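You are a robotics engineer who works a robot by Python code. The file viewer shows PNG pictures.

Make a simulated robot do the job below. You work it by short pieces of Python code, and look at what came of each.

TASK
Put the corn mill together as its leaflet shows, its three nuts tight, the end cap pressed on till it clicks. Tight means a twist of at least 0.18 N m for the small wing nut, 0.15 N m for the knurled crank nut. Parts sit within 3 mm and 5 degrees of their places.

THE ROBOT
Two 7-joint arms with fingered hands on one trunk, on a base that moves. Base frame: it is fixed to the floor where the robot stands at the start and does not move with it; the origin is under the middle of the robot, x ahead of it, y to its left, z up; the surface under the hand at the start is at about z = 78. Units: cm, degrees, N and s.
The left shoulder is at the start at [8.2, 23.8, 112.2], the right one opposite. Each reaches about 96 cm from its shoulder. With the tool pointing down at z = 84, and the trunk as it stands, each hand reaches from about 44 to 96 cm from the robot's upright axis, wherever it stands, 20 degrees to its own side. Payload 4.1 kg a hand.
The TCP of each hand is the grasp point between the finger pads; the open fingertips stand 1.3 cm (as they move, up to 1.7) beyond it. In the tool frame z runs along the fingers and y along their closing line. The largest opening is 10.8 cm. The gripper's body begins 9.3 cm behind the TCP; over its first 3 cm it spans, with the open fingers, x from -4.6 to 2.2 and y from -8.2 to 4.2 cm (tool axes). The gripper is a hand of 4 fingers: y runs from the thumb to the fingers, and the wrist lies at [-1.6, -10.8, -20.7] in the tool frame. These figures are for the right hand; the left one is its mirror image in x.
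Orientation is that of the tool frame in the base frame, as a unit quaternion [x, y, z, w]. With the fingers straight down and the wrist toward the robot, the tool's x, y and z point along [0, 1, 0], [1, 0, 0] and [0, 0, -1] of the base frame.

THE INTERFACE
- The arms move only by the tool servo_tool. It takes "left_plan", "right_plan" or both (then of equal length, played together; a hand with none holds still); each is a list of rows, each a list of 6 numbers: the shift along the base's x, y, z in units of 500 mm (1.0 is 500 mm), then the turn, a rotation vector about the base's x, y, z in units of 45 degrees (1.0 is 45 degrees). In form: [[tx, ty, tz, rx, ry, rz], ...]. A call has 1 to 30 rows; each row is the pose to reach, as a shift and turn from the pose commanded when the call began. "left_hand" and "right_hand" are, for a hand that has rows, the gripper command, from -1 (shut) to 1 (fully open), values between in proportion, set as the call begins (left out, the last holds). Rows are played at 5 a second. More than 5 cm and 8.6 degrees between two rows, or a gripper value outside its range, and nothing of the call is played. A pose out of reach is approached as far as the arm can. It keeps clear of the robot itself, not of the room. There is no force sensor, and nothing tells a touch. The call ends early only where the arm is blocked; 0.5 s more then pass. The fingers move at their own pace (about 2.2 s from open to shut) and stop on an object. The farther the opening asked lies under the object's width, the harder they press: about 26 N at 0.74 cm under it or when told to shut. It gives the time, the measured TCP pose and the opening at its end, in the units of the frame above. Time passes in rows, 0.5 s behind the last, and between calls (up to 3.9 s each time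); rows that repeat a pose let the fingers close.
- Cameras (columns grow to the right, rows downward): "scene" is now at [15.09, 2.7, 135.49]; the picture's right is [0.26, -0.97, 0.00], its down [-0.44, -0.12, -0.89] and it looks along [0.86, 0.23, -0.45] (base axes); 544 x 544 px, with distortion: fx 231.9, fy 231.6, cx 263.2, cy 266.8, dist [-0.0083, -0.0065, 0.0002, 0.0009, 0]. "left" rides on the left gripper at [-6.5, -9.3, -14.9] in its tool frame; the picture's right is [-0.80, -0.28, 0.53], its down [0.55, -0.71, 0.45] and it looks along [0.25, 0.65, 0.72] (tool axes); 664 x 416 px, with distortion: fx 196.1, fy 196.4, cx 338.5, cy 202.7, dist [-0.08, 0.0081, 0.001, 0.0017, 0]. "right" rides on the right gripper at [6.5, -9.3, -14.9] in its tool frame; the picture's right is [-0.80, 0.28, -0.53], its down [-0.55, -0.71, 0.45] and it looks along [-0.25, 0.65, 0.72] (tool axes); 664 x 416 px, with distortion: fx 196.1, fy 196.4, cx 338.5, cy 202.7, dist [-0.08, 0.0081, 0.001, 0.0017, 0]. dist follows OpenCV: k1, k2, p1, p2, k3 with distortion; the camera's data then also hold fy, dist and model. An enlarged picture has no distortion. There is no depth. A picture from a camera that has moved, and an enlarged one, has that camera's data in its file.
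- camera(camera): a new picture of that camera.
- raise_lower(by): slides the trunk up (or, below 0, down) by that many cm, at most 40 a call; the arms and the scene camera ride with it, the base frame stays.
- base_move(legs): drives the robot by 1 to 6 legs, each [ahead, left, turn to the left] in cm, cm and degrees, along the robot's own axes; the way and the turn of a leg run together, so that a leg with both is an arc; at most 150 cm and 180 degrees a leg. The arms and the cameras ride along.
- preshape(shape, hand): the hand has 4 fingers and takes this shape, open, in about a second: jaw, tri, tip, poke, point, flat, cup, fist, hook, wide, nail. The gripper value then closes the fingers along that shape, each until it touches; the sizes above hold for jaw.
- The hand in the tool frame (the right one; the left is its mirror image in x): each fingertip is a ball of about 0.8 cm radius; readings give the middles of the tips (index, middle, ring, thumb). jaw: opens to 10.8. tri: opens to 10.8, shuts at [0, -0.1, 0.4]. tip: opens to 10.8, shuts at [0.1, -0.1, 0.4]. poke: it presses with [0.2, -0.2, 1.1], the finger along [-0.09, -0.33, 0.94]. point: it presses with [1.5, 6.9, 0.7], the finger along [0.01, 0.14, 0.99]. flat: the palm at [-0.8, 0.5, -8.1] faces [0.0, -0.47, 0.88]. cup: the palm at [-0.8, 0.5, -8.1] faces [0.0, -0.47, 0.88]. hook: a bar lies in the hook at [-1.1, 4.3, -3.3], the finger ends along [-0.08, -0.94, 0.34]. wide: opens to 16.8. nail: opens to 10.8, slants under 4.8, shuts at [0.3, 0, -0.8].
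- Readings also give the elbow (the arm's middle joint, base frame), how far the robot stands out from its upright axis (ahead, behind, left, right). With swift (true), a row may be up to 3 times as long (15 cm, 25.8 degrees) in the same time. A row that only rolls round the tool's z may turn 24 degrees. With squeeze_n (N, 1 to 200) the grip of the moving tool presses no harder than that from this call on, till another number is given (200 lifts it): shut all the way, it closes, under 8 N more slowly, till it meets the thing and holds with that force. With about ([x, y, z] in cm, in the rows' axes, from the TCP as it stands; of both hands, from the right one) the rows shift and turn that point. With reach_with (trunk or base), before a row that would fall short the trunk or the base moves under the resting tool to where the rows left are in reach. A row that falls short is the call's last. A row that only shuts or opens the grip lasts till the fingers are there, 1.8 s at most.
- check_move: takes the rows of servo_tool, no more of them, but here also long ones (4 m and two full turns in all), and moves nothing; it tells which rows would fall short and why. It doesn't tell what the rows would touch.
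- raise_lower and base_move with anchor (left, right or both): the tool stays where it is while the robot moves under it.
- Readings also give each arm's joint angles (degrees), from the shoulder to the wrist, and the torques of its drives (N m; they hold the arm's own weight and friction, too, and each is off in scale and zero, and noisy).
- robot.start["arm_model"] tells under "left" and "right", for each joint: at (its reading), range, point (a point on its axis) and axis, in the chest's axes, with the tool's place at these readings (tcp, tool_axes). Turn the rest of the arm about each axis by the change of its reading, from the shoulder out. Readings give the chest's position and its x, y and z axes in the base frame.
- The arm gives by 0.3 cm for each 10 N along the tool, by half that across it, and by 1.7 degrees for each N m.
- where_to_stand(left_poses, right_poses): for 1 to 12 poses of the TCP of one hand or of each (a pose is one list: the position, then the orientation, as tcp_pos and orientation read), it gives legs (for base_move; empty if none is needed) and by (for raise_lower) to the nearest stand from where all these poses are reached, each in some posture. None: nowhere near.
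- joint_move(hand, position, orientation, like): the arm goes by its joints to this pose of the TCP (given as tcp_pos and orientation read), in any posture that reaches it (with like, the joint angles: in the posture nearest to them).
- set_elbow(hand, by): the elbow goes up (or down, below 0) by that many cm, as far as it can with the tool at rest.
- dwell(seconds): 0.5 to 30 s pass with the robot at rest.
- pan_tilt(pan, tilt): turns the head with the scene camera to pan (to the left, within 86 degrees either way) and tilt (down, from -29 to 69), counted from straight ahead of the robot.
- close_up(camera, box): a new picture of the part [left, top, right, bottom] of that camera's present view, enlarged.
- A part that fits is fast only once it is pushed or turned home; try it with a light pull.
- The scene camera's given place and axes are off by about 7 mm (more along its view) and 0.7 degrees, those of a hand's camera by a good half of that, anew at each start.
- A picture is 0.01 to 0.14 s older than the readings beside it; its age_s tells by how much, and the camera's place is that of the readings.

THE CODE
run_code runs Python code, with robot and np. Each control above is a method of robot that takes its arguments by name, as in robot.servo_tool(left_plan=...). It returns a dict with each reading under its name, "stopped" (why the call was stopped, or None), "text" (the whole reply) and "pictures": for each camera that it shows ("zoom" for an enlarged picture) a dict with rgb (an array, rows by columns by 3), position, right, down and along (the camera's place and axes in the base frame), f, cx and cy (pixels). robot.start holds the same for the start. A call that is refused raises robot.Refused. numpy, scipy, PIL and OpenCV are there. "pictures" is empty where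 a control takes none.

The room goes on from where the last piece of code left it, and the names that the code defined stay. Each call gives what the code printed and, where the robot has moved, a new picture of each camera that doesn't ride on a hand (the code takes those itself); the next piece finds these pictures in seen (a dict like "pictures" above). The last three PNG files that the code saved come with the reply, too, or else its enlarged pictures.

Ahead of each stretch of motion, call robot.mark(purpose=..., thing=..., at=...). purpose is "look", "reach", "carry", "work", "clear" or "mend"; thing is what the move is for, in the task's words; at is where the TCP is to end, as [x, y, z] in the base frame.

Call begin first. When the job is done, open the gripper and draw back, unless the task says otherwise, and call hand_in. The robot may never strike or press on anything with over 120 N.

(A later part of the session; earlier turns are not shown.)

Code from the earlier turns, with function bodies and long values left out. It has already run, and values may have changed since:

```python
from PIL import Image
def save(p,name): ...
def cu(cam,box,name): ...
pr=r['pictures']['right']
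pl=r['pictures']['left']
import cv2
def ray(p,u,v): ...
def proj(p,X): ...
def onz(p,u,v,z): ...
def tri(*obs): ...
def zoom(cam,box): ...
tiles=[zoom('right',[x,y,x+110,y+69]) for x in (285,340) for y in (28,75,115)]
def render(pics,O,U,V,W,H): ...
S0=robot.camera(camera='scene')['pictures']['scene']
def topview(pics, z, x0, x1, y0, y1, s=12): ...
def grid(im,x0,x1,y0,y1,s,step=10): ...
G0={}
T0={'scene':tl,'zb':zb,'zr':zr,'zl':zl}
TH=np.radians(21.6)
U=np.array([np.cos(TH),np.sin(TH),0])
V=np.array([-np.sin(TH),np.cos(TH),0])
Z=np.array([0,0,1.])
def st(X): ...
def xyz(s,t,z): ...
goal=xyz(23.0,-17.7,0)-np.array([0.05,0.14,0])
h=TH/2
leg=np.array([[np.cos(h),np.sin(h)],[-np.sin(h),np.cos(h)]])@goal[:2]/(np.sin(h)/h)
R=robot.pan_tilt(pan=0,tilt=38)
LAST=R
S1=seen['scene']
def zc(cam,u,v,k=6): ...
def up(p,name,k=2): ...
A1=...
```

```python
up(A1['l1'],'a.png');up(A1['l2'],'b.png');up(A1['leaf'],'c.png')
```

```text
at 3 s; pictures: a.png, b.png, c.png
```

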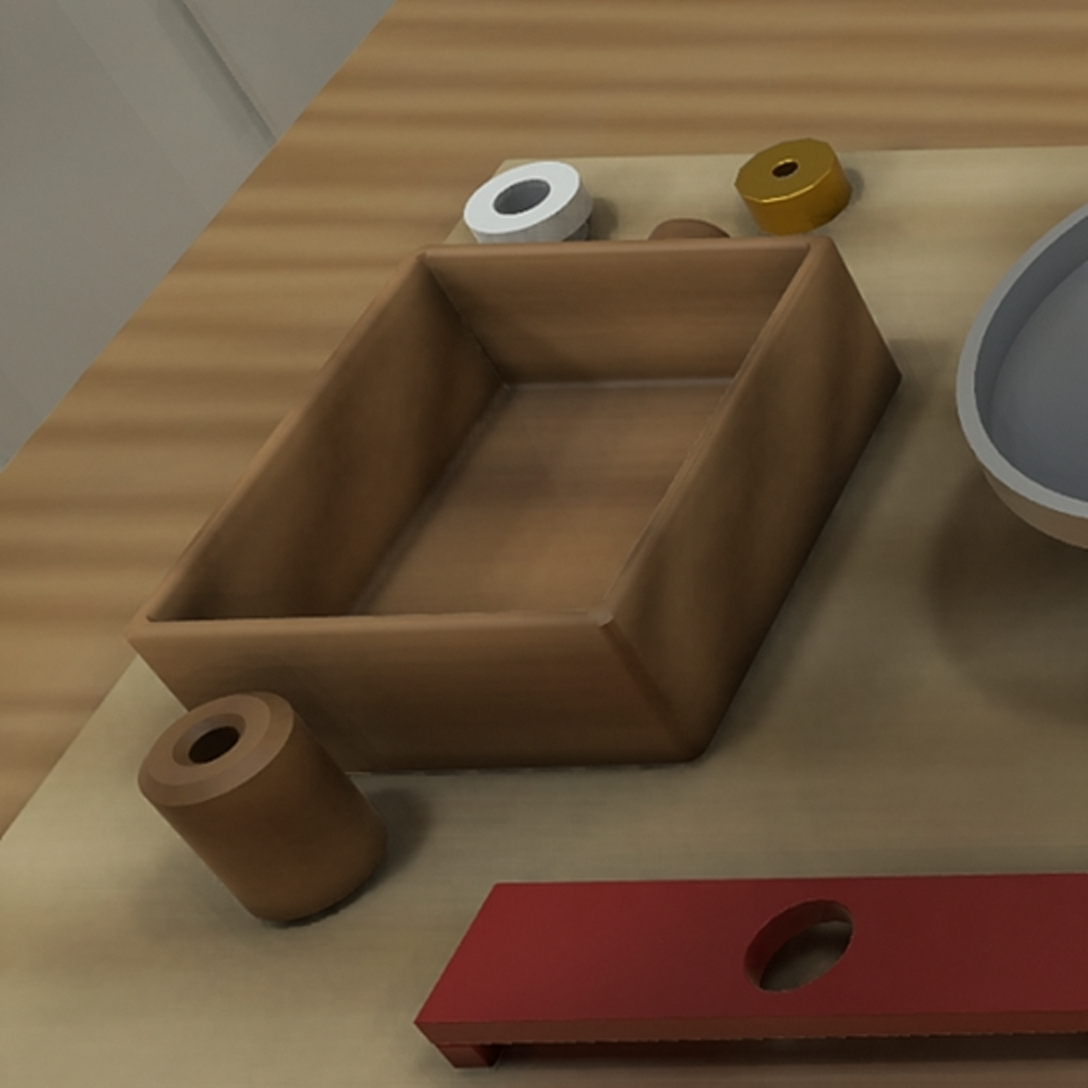

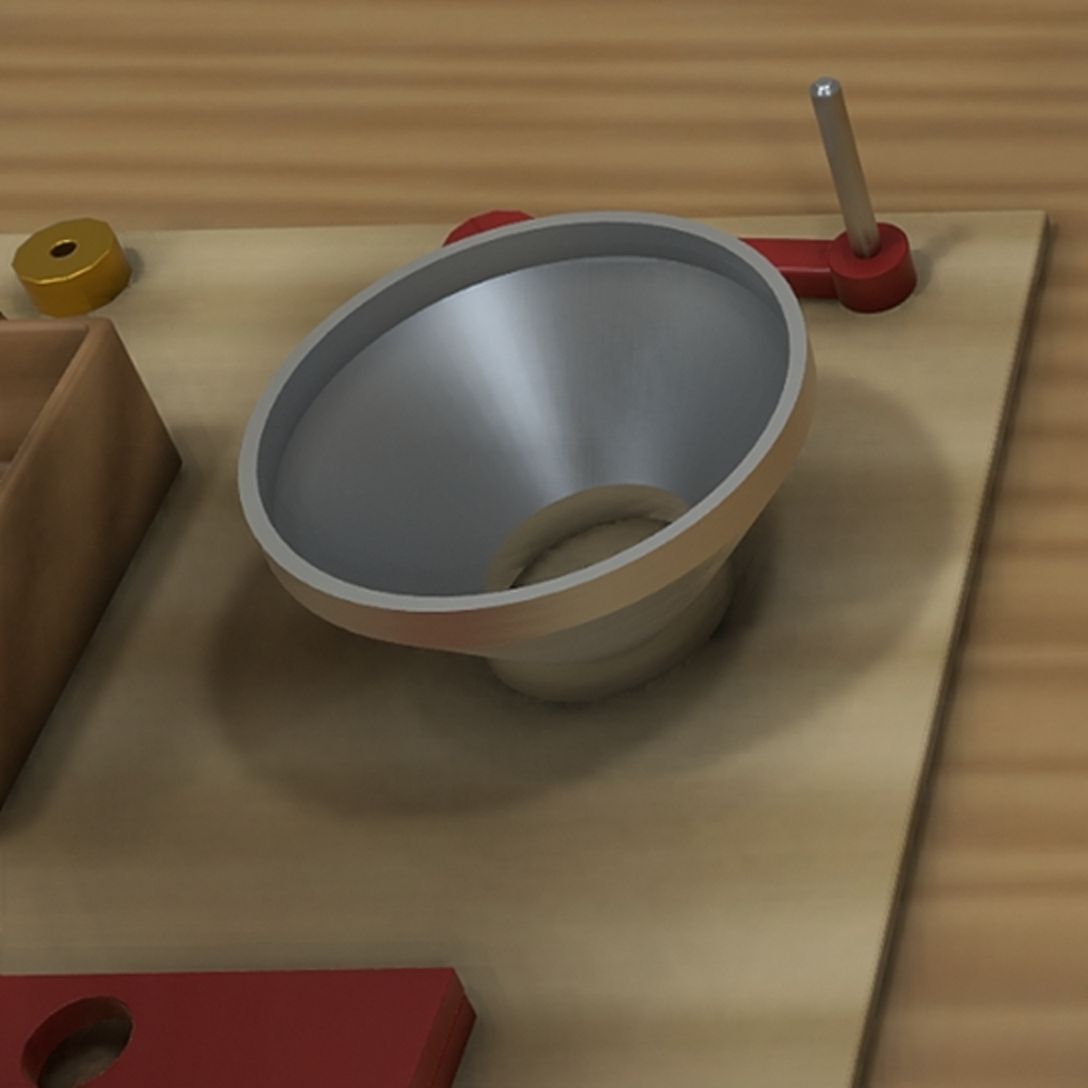

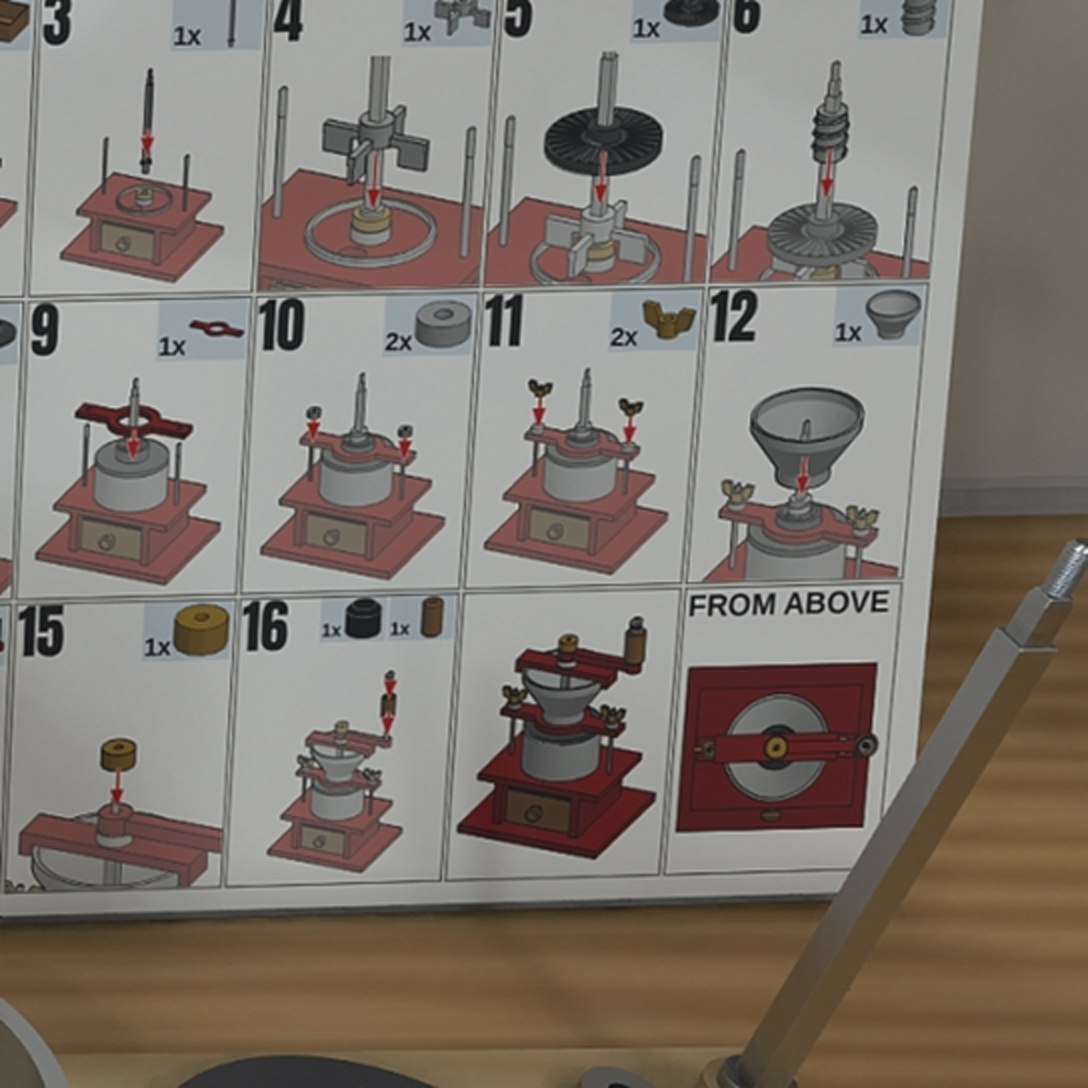

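```python
R1=robot.camera(camera='right')['pictures']['right']; L1=robot.camera(camera='left')['pictures']['left']
save(R1,'a.png');save(L1,'b.png'); up(A1['mill'],'c.png')
r=robot.camera(camera='right'); print(r.keys()); print(r['text'])
print(repr(LAST['right_tcp_pos']),repr(LAST['right_orientation']),R1['position'].tolist(),R1['right'].tolist(),R1['down'].tolist(),R1['along'].tolist())
```

```text
dict_keys(['stopped', 'text', 'taken', 'pictures'])
taken
[93.55, 5.53, 104.99] [0.562, 0.827, -0.002, 0.0] [82.6, 8.18, 119.94] [0.5575, -0.637, 0.5326] [-0.4556, -0.7709, -0.4451] [0.6941, 0.0055, -0.7199]
at 3 s; pictures: a.png, b.png, c.png
```

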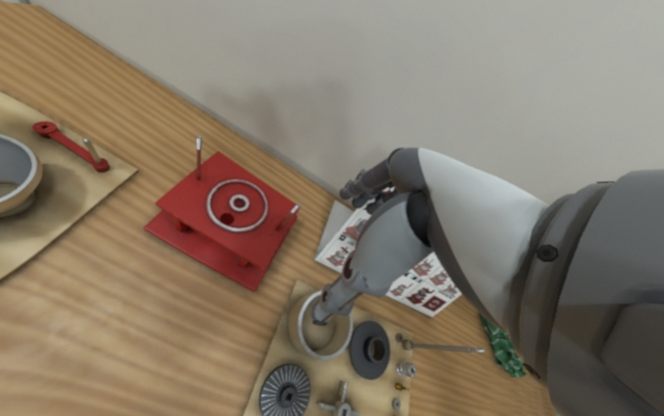

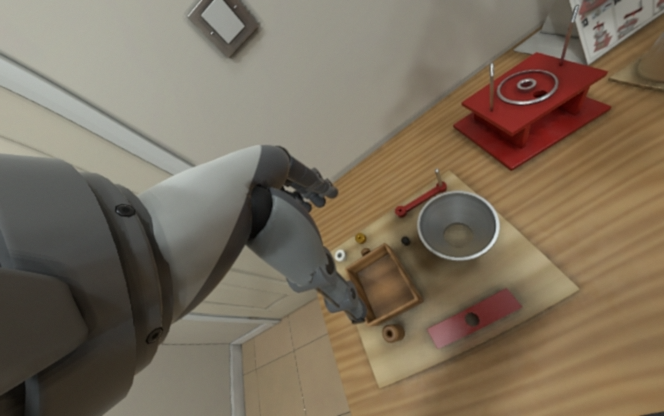

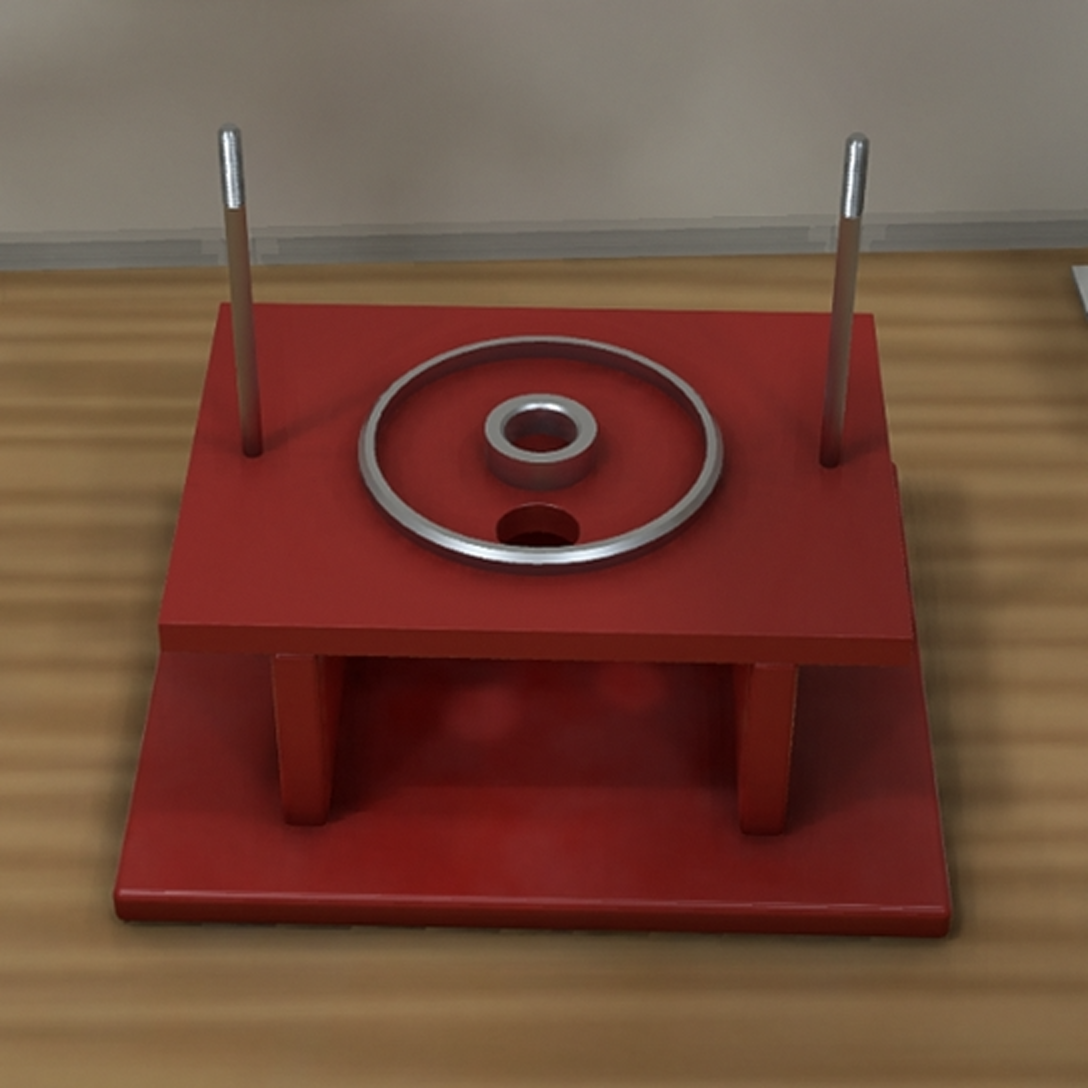

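```python
lib=r'''
import numpy as np, cv2
from PIL import Image
from scipy.spatial.transform import Rotation as Rot
from scipy.optimize import least_squares
from scipy.ndimage import map_coordinates, gaussian_filter
TH=np.radians(21.6)
RT=np.array([[np.cos(TH),-np.sin(TH),0],[np.sin(TH),np.cos(TH),0],[0,0,1]])  # table->base
MOUNT={'scene':np.zeros(6),'left':np.zeros(6),'right':np.zeros(6)}   # shift cm, rot deg, in camera axes
SHOT={}
class Pic:
    def __init__(s,p,cam,shot):
        s.p=p; s.cam=cam; s.shot=(cam,shot); s.rgb=p['rgb']
        s.o0=RT.T@np.array(p['position'],float)
        M=RT.T@np.stack([p['right'],p['down'],p['along']],1); u,_,vt=np.linalg.svd(M); s.R0=u@vt
        s.f=p['f']; s.fy=p.get('fy',p['f']); s.cx=p['cx']; s.cy=p['cy']; s.dist=p.get('dist')
        s._g=None
    def pose(s):
        m=MOUNT[s.cam]; o=s.o0+s.R0@m[:3]; R=s.R0@Rot.from_rotvec(np.radians(m[3:])).as_matrix()
        if s.shot in SHOT:
            d=SHOT[s.shot]; o=o+d[:3]; R=Rot.from_rotvec(np.radians(d[3:])).as_matrix()@R
        return o,R
    def proj(s,X):
        o,R=s.pose(); c=(np.asarray(X,float)-o)@R; x=c[...,0]/c[...,2]; y=c[...,1]/c[...,2]
        if s.dist is not None:
            k1,k2,p1,p2,k3=s.dist; r2=x*x+y*y; k=1+k1*r2+k2*r2**2+k3*r2**3
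            x,y=x*k+2*p1*x*y+p2*(r2+2*x*x), y*k+p1*(r2+2*y*y)+2*p2*x*y
        return np.stack([s.f*x+s.cx,s.fy*y+s.cy],-1)
    def ray(s,u,v):
        o,R=s.pose()
        if s.dist is not None:
            K=np.array([[s.f,0,s.cx],[0,s.fy,s.cy],[0,0,1]])
            x,y=cv2.undistortPointsIter(np.array([[[u,v]]],float),K,np.array(s.dist),None,None,(3,100,1e-9))[0,0]
        else: x=(u-s.cx)/s.f; y=(v-s.cy)/s.fy
        d=R@np.array([x,y,1]); return o,d/np.linalg.norm(d)
    def onz(s,u,v,z):
        o,d=s.ray(u,v); return o+d*(z-o[2])/d[2]
    def g(s):
        if s._g is None: s._g=np.stack([gaussian_filter(s.rgb[...,c].astype(np.float32),0.8) for c in range(3)],-1)
        return s._g
def tri(*obs):
    A=np.zeros((3,3));b=np.zeros(3);Rr=[]
    for p,u,v in obs:
        o,d=p.ray(u,v); M=np.eye(3)-np.outer(d,d); A+=M;b+=M@o;Rr.append((o,M))
    X=np.linalg.solve(A,b)
    return X,[round(float(np.linalg.norm(M@(X-o))),2) for o,M in Rr]
SHOTN=[1]
def full(cam):
    return Pic(robot.camera(camera=cam)['pictures'][cam],cam,SHOTN[0])
def zc(cam,u,v,k=6):
    W,H=(544,544) if cam=='scene' else (664,416); w=W/k;h=H/k
    u=min(max(u,w/2),W-w/2); v=min(max(v,h/2),H-h/2)
    return Pic(robot.close_up(camera=cam,box=[float(u-w/2),float(v-h/2),float(u+w/2),float(v+h/2)])['pictures']['zoom'],cam,SHOTN[0])
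FULL={}
def look(cam,X,k=6):
    key=(cam,SHOTN[0])
    if key not in FULL: FULL[key]=full(cam)
    u,v=FULL[key].proj(X); return zc(cam,u,v,k)
def d2(u,v,k=2): return ((u+.5)/k-.5,(v+.5)/k-.5)
def draw(p,curves=(),pts=(),k=2,gamma=1.0,crop=None):
    im=p.rgb
    if gamma!=1: im=(255*(im/255.)**gamma).astype(np.uint8)
    im=cv2.resize(im,None,fx=k,fy=k,interpolation=cv2.INTER_CUBIC)
    for C in curves:
        q=(p.proj(C)+.5)*k-.5
        if np.abs(q).max()<1e4: cv2.polylines(im,[np.round(q*16).astype(np.int32)],False,(0,255,0),1,cv2.LINE_AA,4)
    for q in pts:
        q=(np.asarray(q)+.5)*k-.5; cv2.circle(im,(int(round(q[0]*16)),int(round(q[1]*16))),20,(255,0,255),-1,cv2.LINE_AA,4)
    if crop is not None: im=im[crop[1]:crop[3],crop[0]:crop[2]]
    return im
def show(p,name,curves=(),pts=(),k=2,gamma=1.0,crop=None):
    Image.fromarray(draw(p,curves,pts,k,gamma,crop)).save(name)
def circ(c,r,a0=0,a1=360,n=60,R=None):
    a=np.radians(np.linspace(a0,a1,n)); P=np.stack([r*np.cos(a),r*np.sin(a),0*a],-1)
    if R is not None: P=P@R.T
    return np.asarray(c,float)+P
def seg(a,b,n=20,m=0.0):
    w=np.linspace(m,1-m,n)[:,None]; return np.asarray(a,float)*(1-w)+np.asarray(b,float)*w
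def rz(a): return Rot.from_euler('z',a,degrees=True).as_matrix()
def sil(p,a,b,r,side,n=20):
    o,_=p.pose(); a=np.asarray(a,float); b=np.asarray(b,float); ax=(b-a)/np.linalg.norm(b-a)
    w=o-a; w=w-ax*(w@ax); D=np.linalg.norm(w); w/=D; nn=np.cross(ax,w)
    off=r*(w*r/D+side*nn*np.sqrt(1-(r/D)**2)); return seg(a+off,b+off,n)
def normals(q):
    t=np.gradient(q,axis=0); t/=np.linalg.norm(t,axis=1,keepdims=True)+1e-9; return np.stack([-t[:,1],t[:,0]],1)
def edges(p,C,w=4,thr=3.0):
    q=p.proj(C); n=normals(q); ss=np.arange(-w-1,w+1.01,0.25); g=p.g(); H,W=g.shape[:2]
    t=np.stack([n[:,1],-n[:,0]],1); prof=0
    for dt in (-1,0,1):
        P=q[:,None,:]+n[:,None,:]*ss[None,:,None]+dt*t[:,None,:]
        prof=prof+np.stack([map_coordinates(g[...,c],[P[...,1],P[...,0]],order=1,mode='nearest') for c in range(3)],-1)/3
    G=np.linalg.norm(prof[:,8:]-prof[:,:-8],axis=-1)/2; s2=ss[4:-4]
    Gw=G*np.exp(-0.5*(s2/(1.2*w))**2)
    i=Gw.argmax(1); ar=np.arange(len(q)); ok=(i>0)&(i<len(s2)-1)&(G[ar,i]>thr)&(q[:,0]>w+2)&(q[:,0]<W-w-3)&(q[:,1]>w+2)&(q[:,1]<H-w-3)
    i=i.clip(1,len(s2)-2); a,b,c=G[ar,i-1],G[ar,i],G[ar,i+1]; den=a-2*b+c; off=np.where(den<-1e-6,0.5*(a-c)/np.minimum(den,-1e-6),0).clip(-2,2)
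    E=q+n*(s2[i]+0.25*off)[:,None]
    return E,ok
def fit(x0,model,ws=(6,3,2),prior=None,thr=3.0,fs=0.5,verbose=True):
    # model(x) -> list of (pic, curve)
    x=np.array(x0,float)
    for w in ws:
        obs=[]
        for p,C in model(x):
            E,ok=edges(p,C,w,thr); obs.append((E,ok,normals(p.proj(C))))
        def res(x):
            r=[(((p.proj(C)-E)*n).sum(1))[ok] for (p,C),(E,ok,n) in zip(model(x),obs)]
            if prior is not None: r.append(np.atleast_1d(prior(x)))
            return np.concatenate(r)
        sol=least_squares(res,x,loss='cauchy' if prior is None else 'soft_l1',f_scale=fs*max(1,w/3),diff_step=None,x_scale='jac',max_nfev=40); x=sol.x
    r=res(x)
    if verbose: print('fit',np.round(x,3),'n',len(r),'med px %.2f'%np.median(np.abs(r)))
    fit.obs=[(p,E[ok]) for (p,C),(E,ok,n) in zip(model(x),obs)]
    fit.model=model(x)
    return x
def showfit(p,name,k=2,gamma=1.0,crop=None,pts=True):
    P=[E for q,E in fit.obs if q is p]
    show(p,name,[C for q,C in fit.model if q is p],np.concatenate(P) if (P and pts) else (),k,gamma,crop)
'''
open('lib.py','w').write(lib); exec(lib)
P0={'sm':Pic(T0['zb'],'scene',0),'rm':Pic(T0['zr'],'right',0),'lm':Pic(T0['zl'],'left',0)}
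P0s=[Pic(p,'scene',0) for p in T0['scene']]; P0r=[Pic(p,'right',0) for p in T0['right']]+[Pic(p,'right',0) for p in tiles]; P0l=[Pic(p,'left',0) for p in T0['left']]
P1={k:Pic(p,'scene',1) for k,p in A1.items()}
P1['rm']=zc('right',225,213,2.6); P1['lm']=zc('left',530,88,2.5)
P1['rr']=zc('right',340,345,2.8); P1['ll']=zc('left',455,280,1.9); P1['rl']=zc('right',70,165,3)
P1s=[zc('scene',u,v) for u in range(70,500,70) for v in (230,290,350)]
P1r=[zc('right',u,v) for u in range(55,500,85) for v in range(130,400,50)]
P1l=[zc('left',u,v) for u in range(355,640,85) for v in range(35,400,50)]
show(P1['rm'],'a.png');show(P1['lm'],'b.png');show(P1['ll'],'c.png')
```

```text
at 3 s; pictures: a.png, b.png, c.png
```

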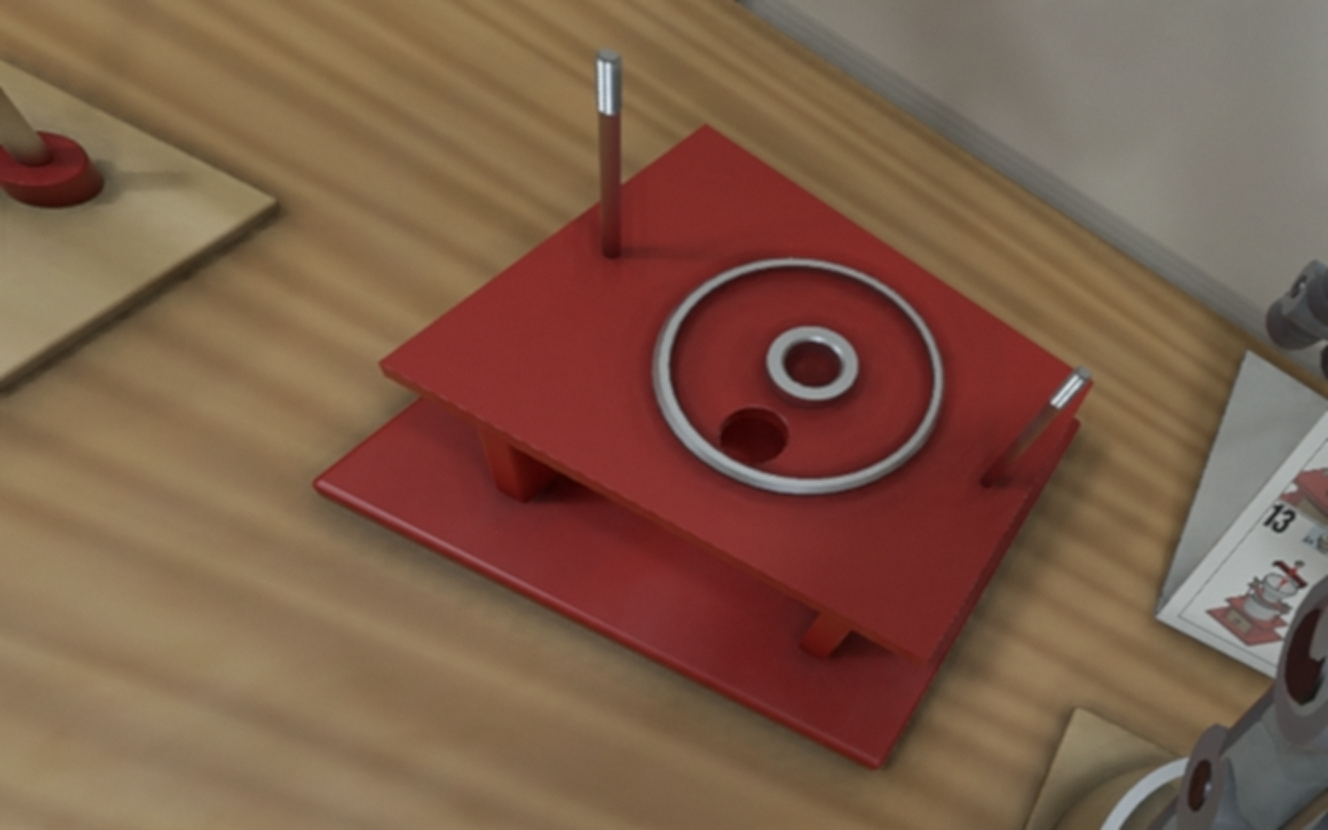

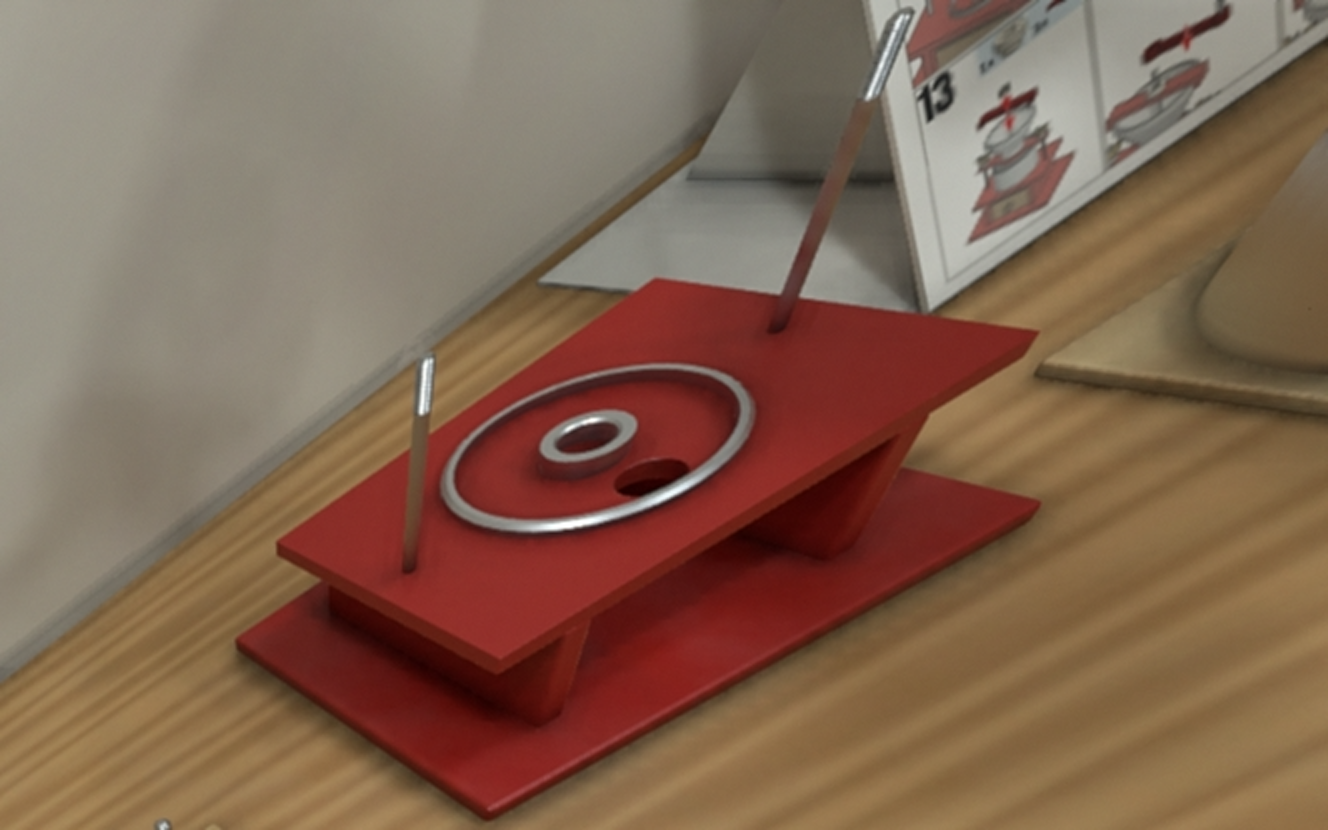

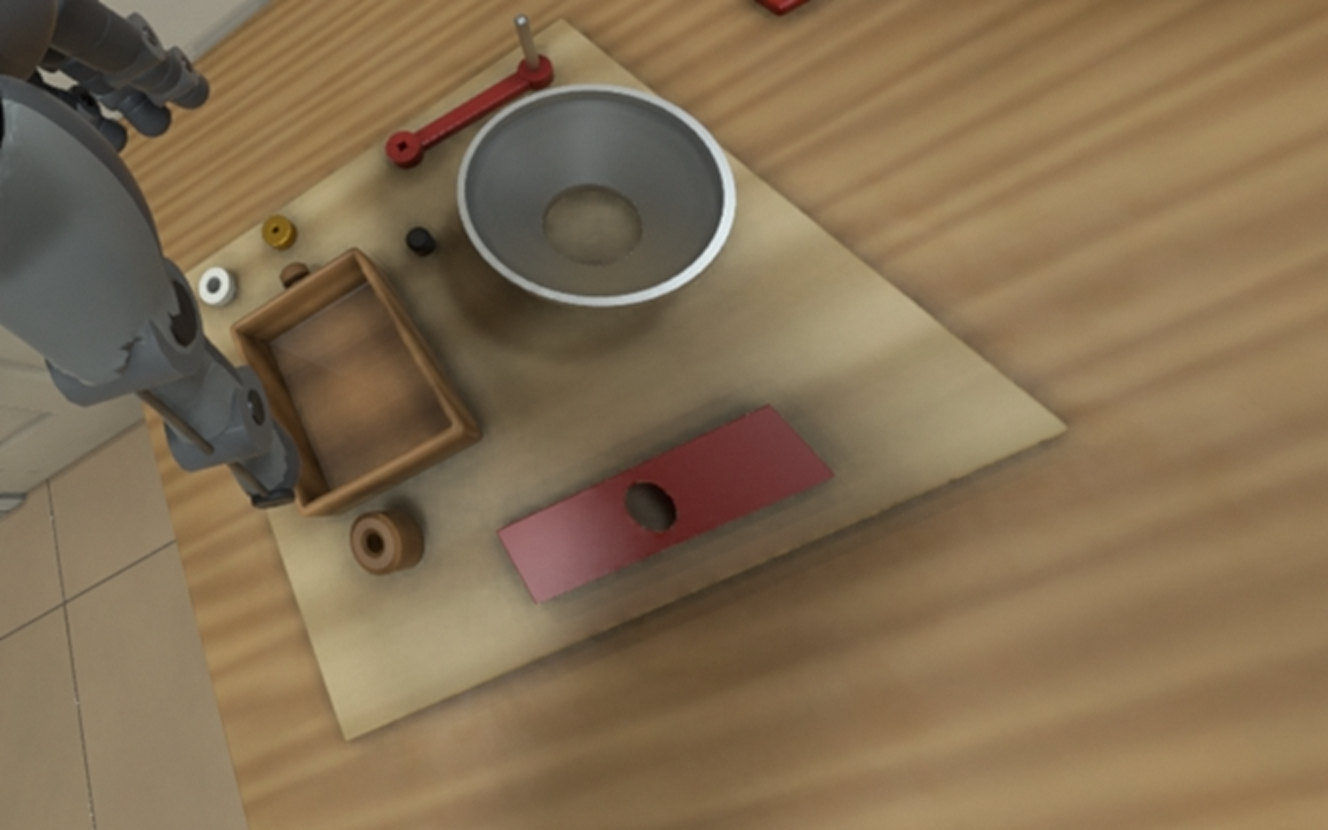

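```python
OBS=[]
def add(p,k,**kw):
    for n,(u,v) in kw.items(): OBS.append((n,p,np.array(d2(u,v,k))))
add(P1['mill'],2,tBL=(221,303),tBR=(873,314),tFL=(160,624),tFR=(913,638),boss=(541,429),sL=(235,206),sR=(852,215))
add(P1['rm'],2,tBL=(706,124),tFL=(380,364),tBR=(1094,381),tFR=(925,657),boss=(812,363),sL=(609,112),sR=(1057,404),LBR=(276,201),RBL=(1076,708))
add(P1['lm'],2,tBL=(277,543),tBR=(655,279),tFR=(1039,331),tFL=(501,659),boss=(588,435),sL=(423,412),sR=(870,96),RBL=(1037,369))
add(P1['ll'],2,LBR=(562,19),brBL=(498,531),brBR=(770,404),brFL=(537,603),grip=(373,542),white=(214,285),knurl=(276,229),csq=(403,146))
add(P1['l1'],2,brBL=(496,883),brFL=(415,1021),grip=(213,740),white=(522,197),knurl=(785,168))
add(P1['l2'],2,LBR=(1047,210),brBR=(453,967),knurl=(63,247))
add(P1['r1'],2,RBL=(5,45),bush=(427,910),burr=(426,563),sweep=(917,522))
add(P1['r3'],2,auger=(429,50),barFL=(176,810),barBL=(113,686),barHL=(208,744))
add(P0['sm'],1,tFL=(120,281),tFR=(413,267),tBL=(109,175),tBR=(374,166),boss=(254,205))
add(P0['rm'],1,tFL=(217,221),tFR=(461,320),tBL=(285,145),tBR=(484,247),boss=(376,226),LBR=(111,203))
add(P0['lm'],1,tFL=(294,313),tFR=(441,138),tBL=(189,284),tBR=(311,137),boss=(298,207),RBL=(476,149))
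add(P0l[0],1,bush=(580,392),burr=(394,373),sweep=(513,203),auger=(446,42))
add(P0l[1],1,barHL=(322,212),barFL=(350,228),barBL=(263,241),sweep=(105,230))
add(P0l[3],1,LBR=(271,18),csq=(104,256))
def BA(OBS,verbose=True,base=True):
    names=sorted({n for n,_,_ in OBS}); X0={}
    for n in names:
        ob=[(p,*uv) for m,p,uv in OBS if m==n]
        if len({o[0].shot for o in ob})>1: X0[n]=tri(*ob)[0]
    names=list(X0); O=[o for o in OBS if o[0] in X0]; idx={n:i for i,n in enumerate(names)}
    shots=sorted({p.shot for _,p,_ in O},key=str); cams=['scene','left','right']
    def un(x):
        for i,c in enumerate(cams): MOUNT[c]=x[6*i:6*i+6].copy()
        for i,s in enumerate(shots): SHOT[s]=x[18+6*i:24+6*i].copy()
        return x[18+6*len(shots):].reshape(-1,3)
    sig=np.r_[[.4,.4,.6,.45,.45,.45],[.25,.25,.35,.25,.25,.25]*2,[.04,.04,.04,.05,.05,.05]*len(shots)]
    def res(x):
        X=un(x); return np.concatenate([np.concatenate([(p.proj(X[idx[n]])-uv)/0.6 for n,p,uv in O]),x[:len(sig)]/sig])
    x=np.r_[np.zeros(len(sig)),np.concatenate([X0[n] for n in names])]
    sol=least_squares(res,x,loss='soft_l1',f_scale=2); X=un(sol.x)
    C=np.linalg.inv(sol.jac.T@sol.jac); sd=np.sqrt(np.diag(C))
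    if verbose:
        for i,c in enumerate(cams): print(c,MOUNT[c],'sd',sd[6*i:6*i+6])
        for s in shots: print(s,SHOT[s])
        for n in names: print(n,X[idx[n]],[round(float(np.linalg.norm(p.proj(X[idx[n]])-uv)),1) for m,p,uv in O if m==n])
    return {n:X[idx[n]] for n in names}
PT=BA(OBS)
```

```text
scene [ 0.29  0.04  0.1  -0.41 -0.52 -0.31] sd [0.24 0.23 0.23 0.16 0.15 0.15]
left [-0.04  0.14  0.06  0.12 -0.1   0.01] sd [0.16 0.16 0.19 0.15 0.14 0.15]
right [ 0.08 -0.03  0.2  -0.45 -0.27  0.03] sd [0.2  0.18 0.23 0.17 0.19 0.13]
('left', 0) [ 0.01  0.01  0.01  0.02 -0.03 -0.  ]
('left', 1) [-0.01 -0.01 -0.01 -0.03  0.01  0.  ]
('right', 0) [-0.02 -0.01 -0.    0.05  0.01 -0.05]
('right', 1) [ 0.02  0.01  0.   -0.04 -0.01  0.04]
('scene', 0) [ 0.01 -0.01  0.01 -0.05 -0.03  0.01]
('scene', 1) [-0.01  0.01 -0.    0.04  0.04 -0.02]
LBR [94.85  2.18 78.59] [0.8, 0.3, 0.4, 0.7, 0.3]
RBL [ 92.25 -35.01  78.4 ] [1.3, 1.4, 2.0, 0.6]
auger [ 84.36 -66.57  82.79] [0.5, 0.6]
barBL [ 68.75 -52.6   79.62] [0.5, 0.6]
barFL [ 66.06 -52.69  79.54] [0.2, 0.2]
barHL [ 67.45 -53.98  79.66] [0.2, 0.2]
boss [ 96.01 -17.59  87.4 ] [1.0, 0.3, 0.4, 0.3, 0.6, 1.0]
brBL [69.05 23.62 80.75] [0.0, 0.0]
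brBR [69.51  9.32 80.67] [0.5, 0.2]
brFL [65.94 23.54 80.73] [0.0, 0.0]
burr [ 74.09 -40.92  80.73] [0.2, 0.3]
bush [ 66.07 -38.62  80.78] [1.0, 1.2]
csq [91.82 16.77 80.16] [0.4, 0.1]
grip [70.54 29.21 83.7 ] [0.2, 0.1]
knurl [91.38 28.35 80.23] [0.4, 0.4, 0.2]
sL [96.21 -9.84 94.3 ] [0.4, 0.6, 0.4]
sR [ 95.86 -25.4   94.37] [0.4, 1.3, 0.7]
sweep [ 74.42 -51.46  81.97] [0.2, 0.3, 0.5]
tBL [103.17  -8.24  86.25] [0.2, 1.1, 0.5, 0.7, 1.1, 1.6]
tBR [102.86 -27.19  86.24] [0.7, 0.5, 0.6, 5.8, 0.7, 1.3]
tFL [89.25 -8.05 86.33] [0.4, 0.2, 0.3, 0.9, 0.4, 2.4]
tFR [ 88.9  -26.87  86.4 ] [1.1, 1.3, 0.3, 0.5, 4.9, 0.7]
white [89.86 34.83 80.52] [0.3, 0.1]
at 3 s; pictures: none, as the robot has not moved
```

```python
P1['rs']=look('right',[89.5,-66,88],5); P1['rb']=look('right',[74.1,-45,80],5); P1['rh']=look('right',[85,-48,81],4)
show(P1['rs'],'a.png');show(P1['rb'],'b.png');show(P1['rh'],'c.png')
```

```text
at 3 s; pictures: a.png, b.png, c.png
```

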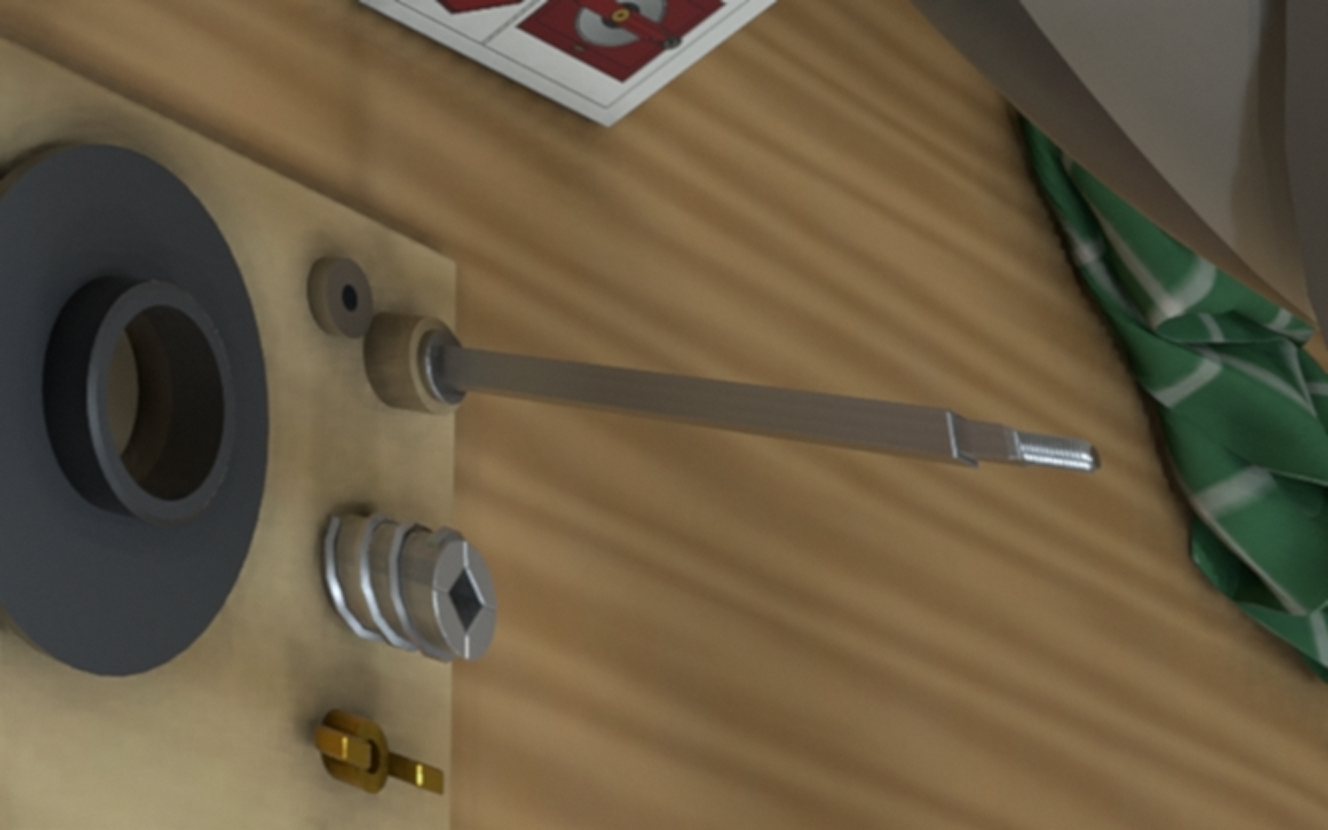

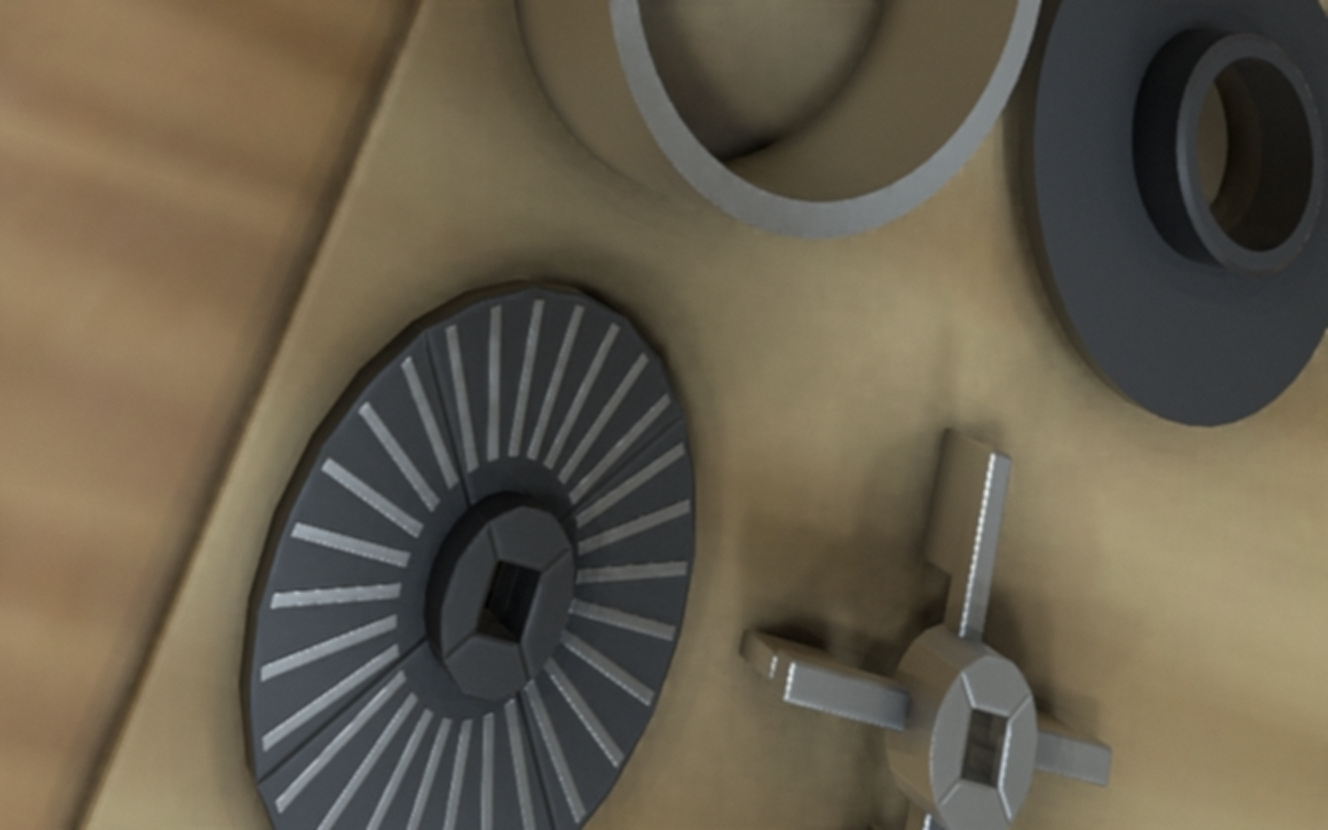

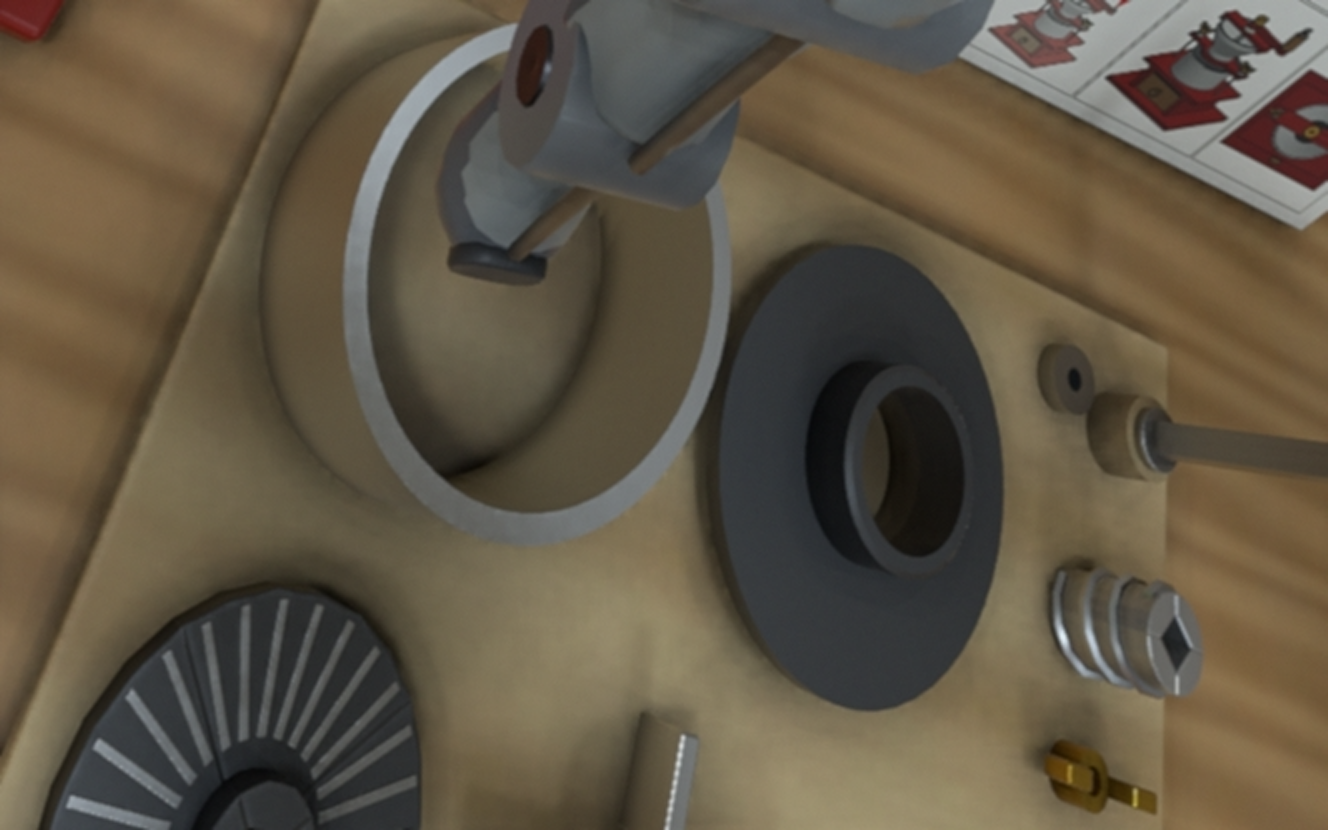

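```python
def T(*a):
    X,e=tri(*[(p,*d2(u,v)) for p,u,v in a]); return X,e
def Zp(p,u,v,z,k=2): return p.onz(*d2(u,v,k),z)
r2,r1,r3,rs,rb,rh=[P1[k] for k in ('r2','r1','r3','rs','rb','rh')]
add(rs,2,RBR=(457,263),auger=(465,599),spA=(349,297),shtip=(1095,459),shthr=(1020,449))
add(r2,2,auger=(616,698),spA=(381,611),shtip=(839,68),shthr=(812,119))
add(rb,2,burr=(508,601),sweep=(985,748))
PT=BA(OBS,verbose=False); print(MOUNT)
for k in ('auger','spA','shtip','shthr','burr','sweep','bush','boss','RBL','LBR'): print(k,PT[k])
print('shoulder',T((r2,780,163),(rs,960,437)))
print('collar',T((r2,521,601),(rs,447,366)))
print('holder top',T((r2,510,615),(rs,437,365)))
print('wingA',T((r2,646,888),(rs,362,750)))
for nm,p,z,cs in [('auger',r2,82.8,[(600,680),(643,695),(632,718),(589,702)]),('auger',rs,82.8,[(466,567),(484,605),(467,633),(448,593)]),
  ('burr',r1,PT['burr'][2],[(398,545),(441,544),(454,581),(411,582)]),('burr',rb,PT['burr'][2],[(498,560),(540,570),(521,643),(476,633)]),
  ('sweep',r1,PT['sweep'][2],[(886,503),(928,503),(947,541),(904,540)]),('sweep',rb,PT['sweep'][2],[(971,707),(1007,716),(998,789),(960,780)]),
  ('shaft shoulder',r2,96.5,[(752,153),(777,175),(812,173)])]:
    Q=np.array([Zp(p,u,v,z)[:2] for u,v in cs]); d=np.diff(np.r_[Q,Q[:1]],axis=0); print(nm,Q.mean(0),np.linalg.norm(d,axis=1),(np.degrees(np.arctan2(d[:,1],d[:,0]))+45)%90-45)
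r4=P1['r4']
x=fit([85.5,-41.3,84.3,5.1,4.6],lambda x:[(r4,circ(x[:3],x[3])),(r4,circ(x[:3],x[4])),(rh,circ(x[:3],x[3],40,260)),(rh,circ(x[:3],x[4],40,260))],ws=(10,6,3,2)); HOUS=x
showfit(r4,'a.png'); showfit(rh,'b.png')
```

```text
{'scene': array([ 0.31,  0.16,  0.13, -0.29, -0.53, -0.3 ]), 'left': array([-0.03,  0.07, -0.01,  0.11, -0.11,  0.02]), 'right': array([ 0.07, -0.02,  0.15, -0.36, -0.2 , -0.  ])}
auger [ 84.29 -66.43  82.93]
spA [ 90.42 -64.92  79.72]
shtip [ 89.51 -67.49  98.26]
shthr [ 89.55 -67.63  96.75]
burr [ 74.02 -40.82  80.9 ]
sweep [ 74.3  -51.27  82.18]
bush [ 66.02 -38.53  80.95]
boss [ 95.97 -17.59  87.51]
RBL [ 92.23 -34.98  78.53]
LBR [94.83  2.14 78.68]
shoulder (array([ 89.59, -67.55,  95.5 ]), [0.01, 0.01])
collar (array([ 89.65, -67.8 ,  80.91]), [0.01, 0.01])
holder top (array([ 89.63, -67.75,  80.48]), [0.09, 0.09])
wingA (array([ 80.72, -66.41,  79.93]), [0.14, 0.14])
auger [ 84.4  -66.55] [0.93 1.04 0.93 1.01] [-32.1  -42.4  -34.08 -42.45]
auger [ 84.33 -66.61] [0.94 0.95 0.97 0.96] [-40.48 -41.02 -40.09 -43.16]
burr [ 74.03 -40.83] [0.96 0.95 0.95 0.95] [2.14 0.37 2.12 1.07]
burr [ 74.02 -40.84] [0.9  0.97 0.94 0.97] [2.96 5.51 2.95 3.12]
sweep [ 74.31 -51.28] [0.92 0.98 0.92 0.95] [ 0.59 -0.59 -0.99 -0.56]
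sweep [ 74.29 -51.24] [0.92 0.99 0.95 0.99] [2.36 5.4  2.24 3.66]
shaft shoulder [ 88.05 -66.13] [0.85 0.84 1.18] [  4.17   5.72 -40.2 ]
fit [ 85.96 -41.5   84.77   5.55   4.96] n 240 med px 0.38
at 3 s; pictures: a.png, b.png
```

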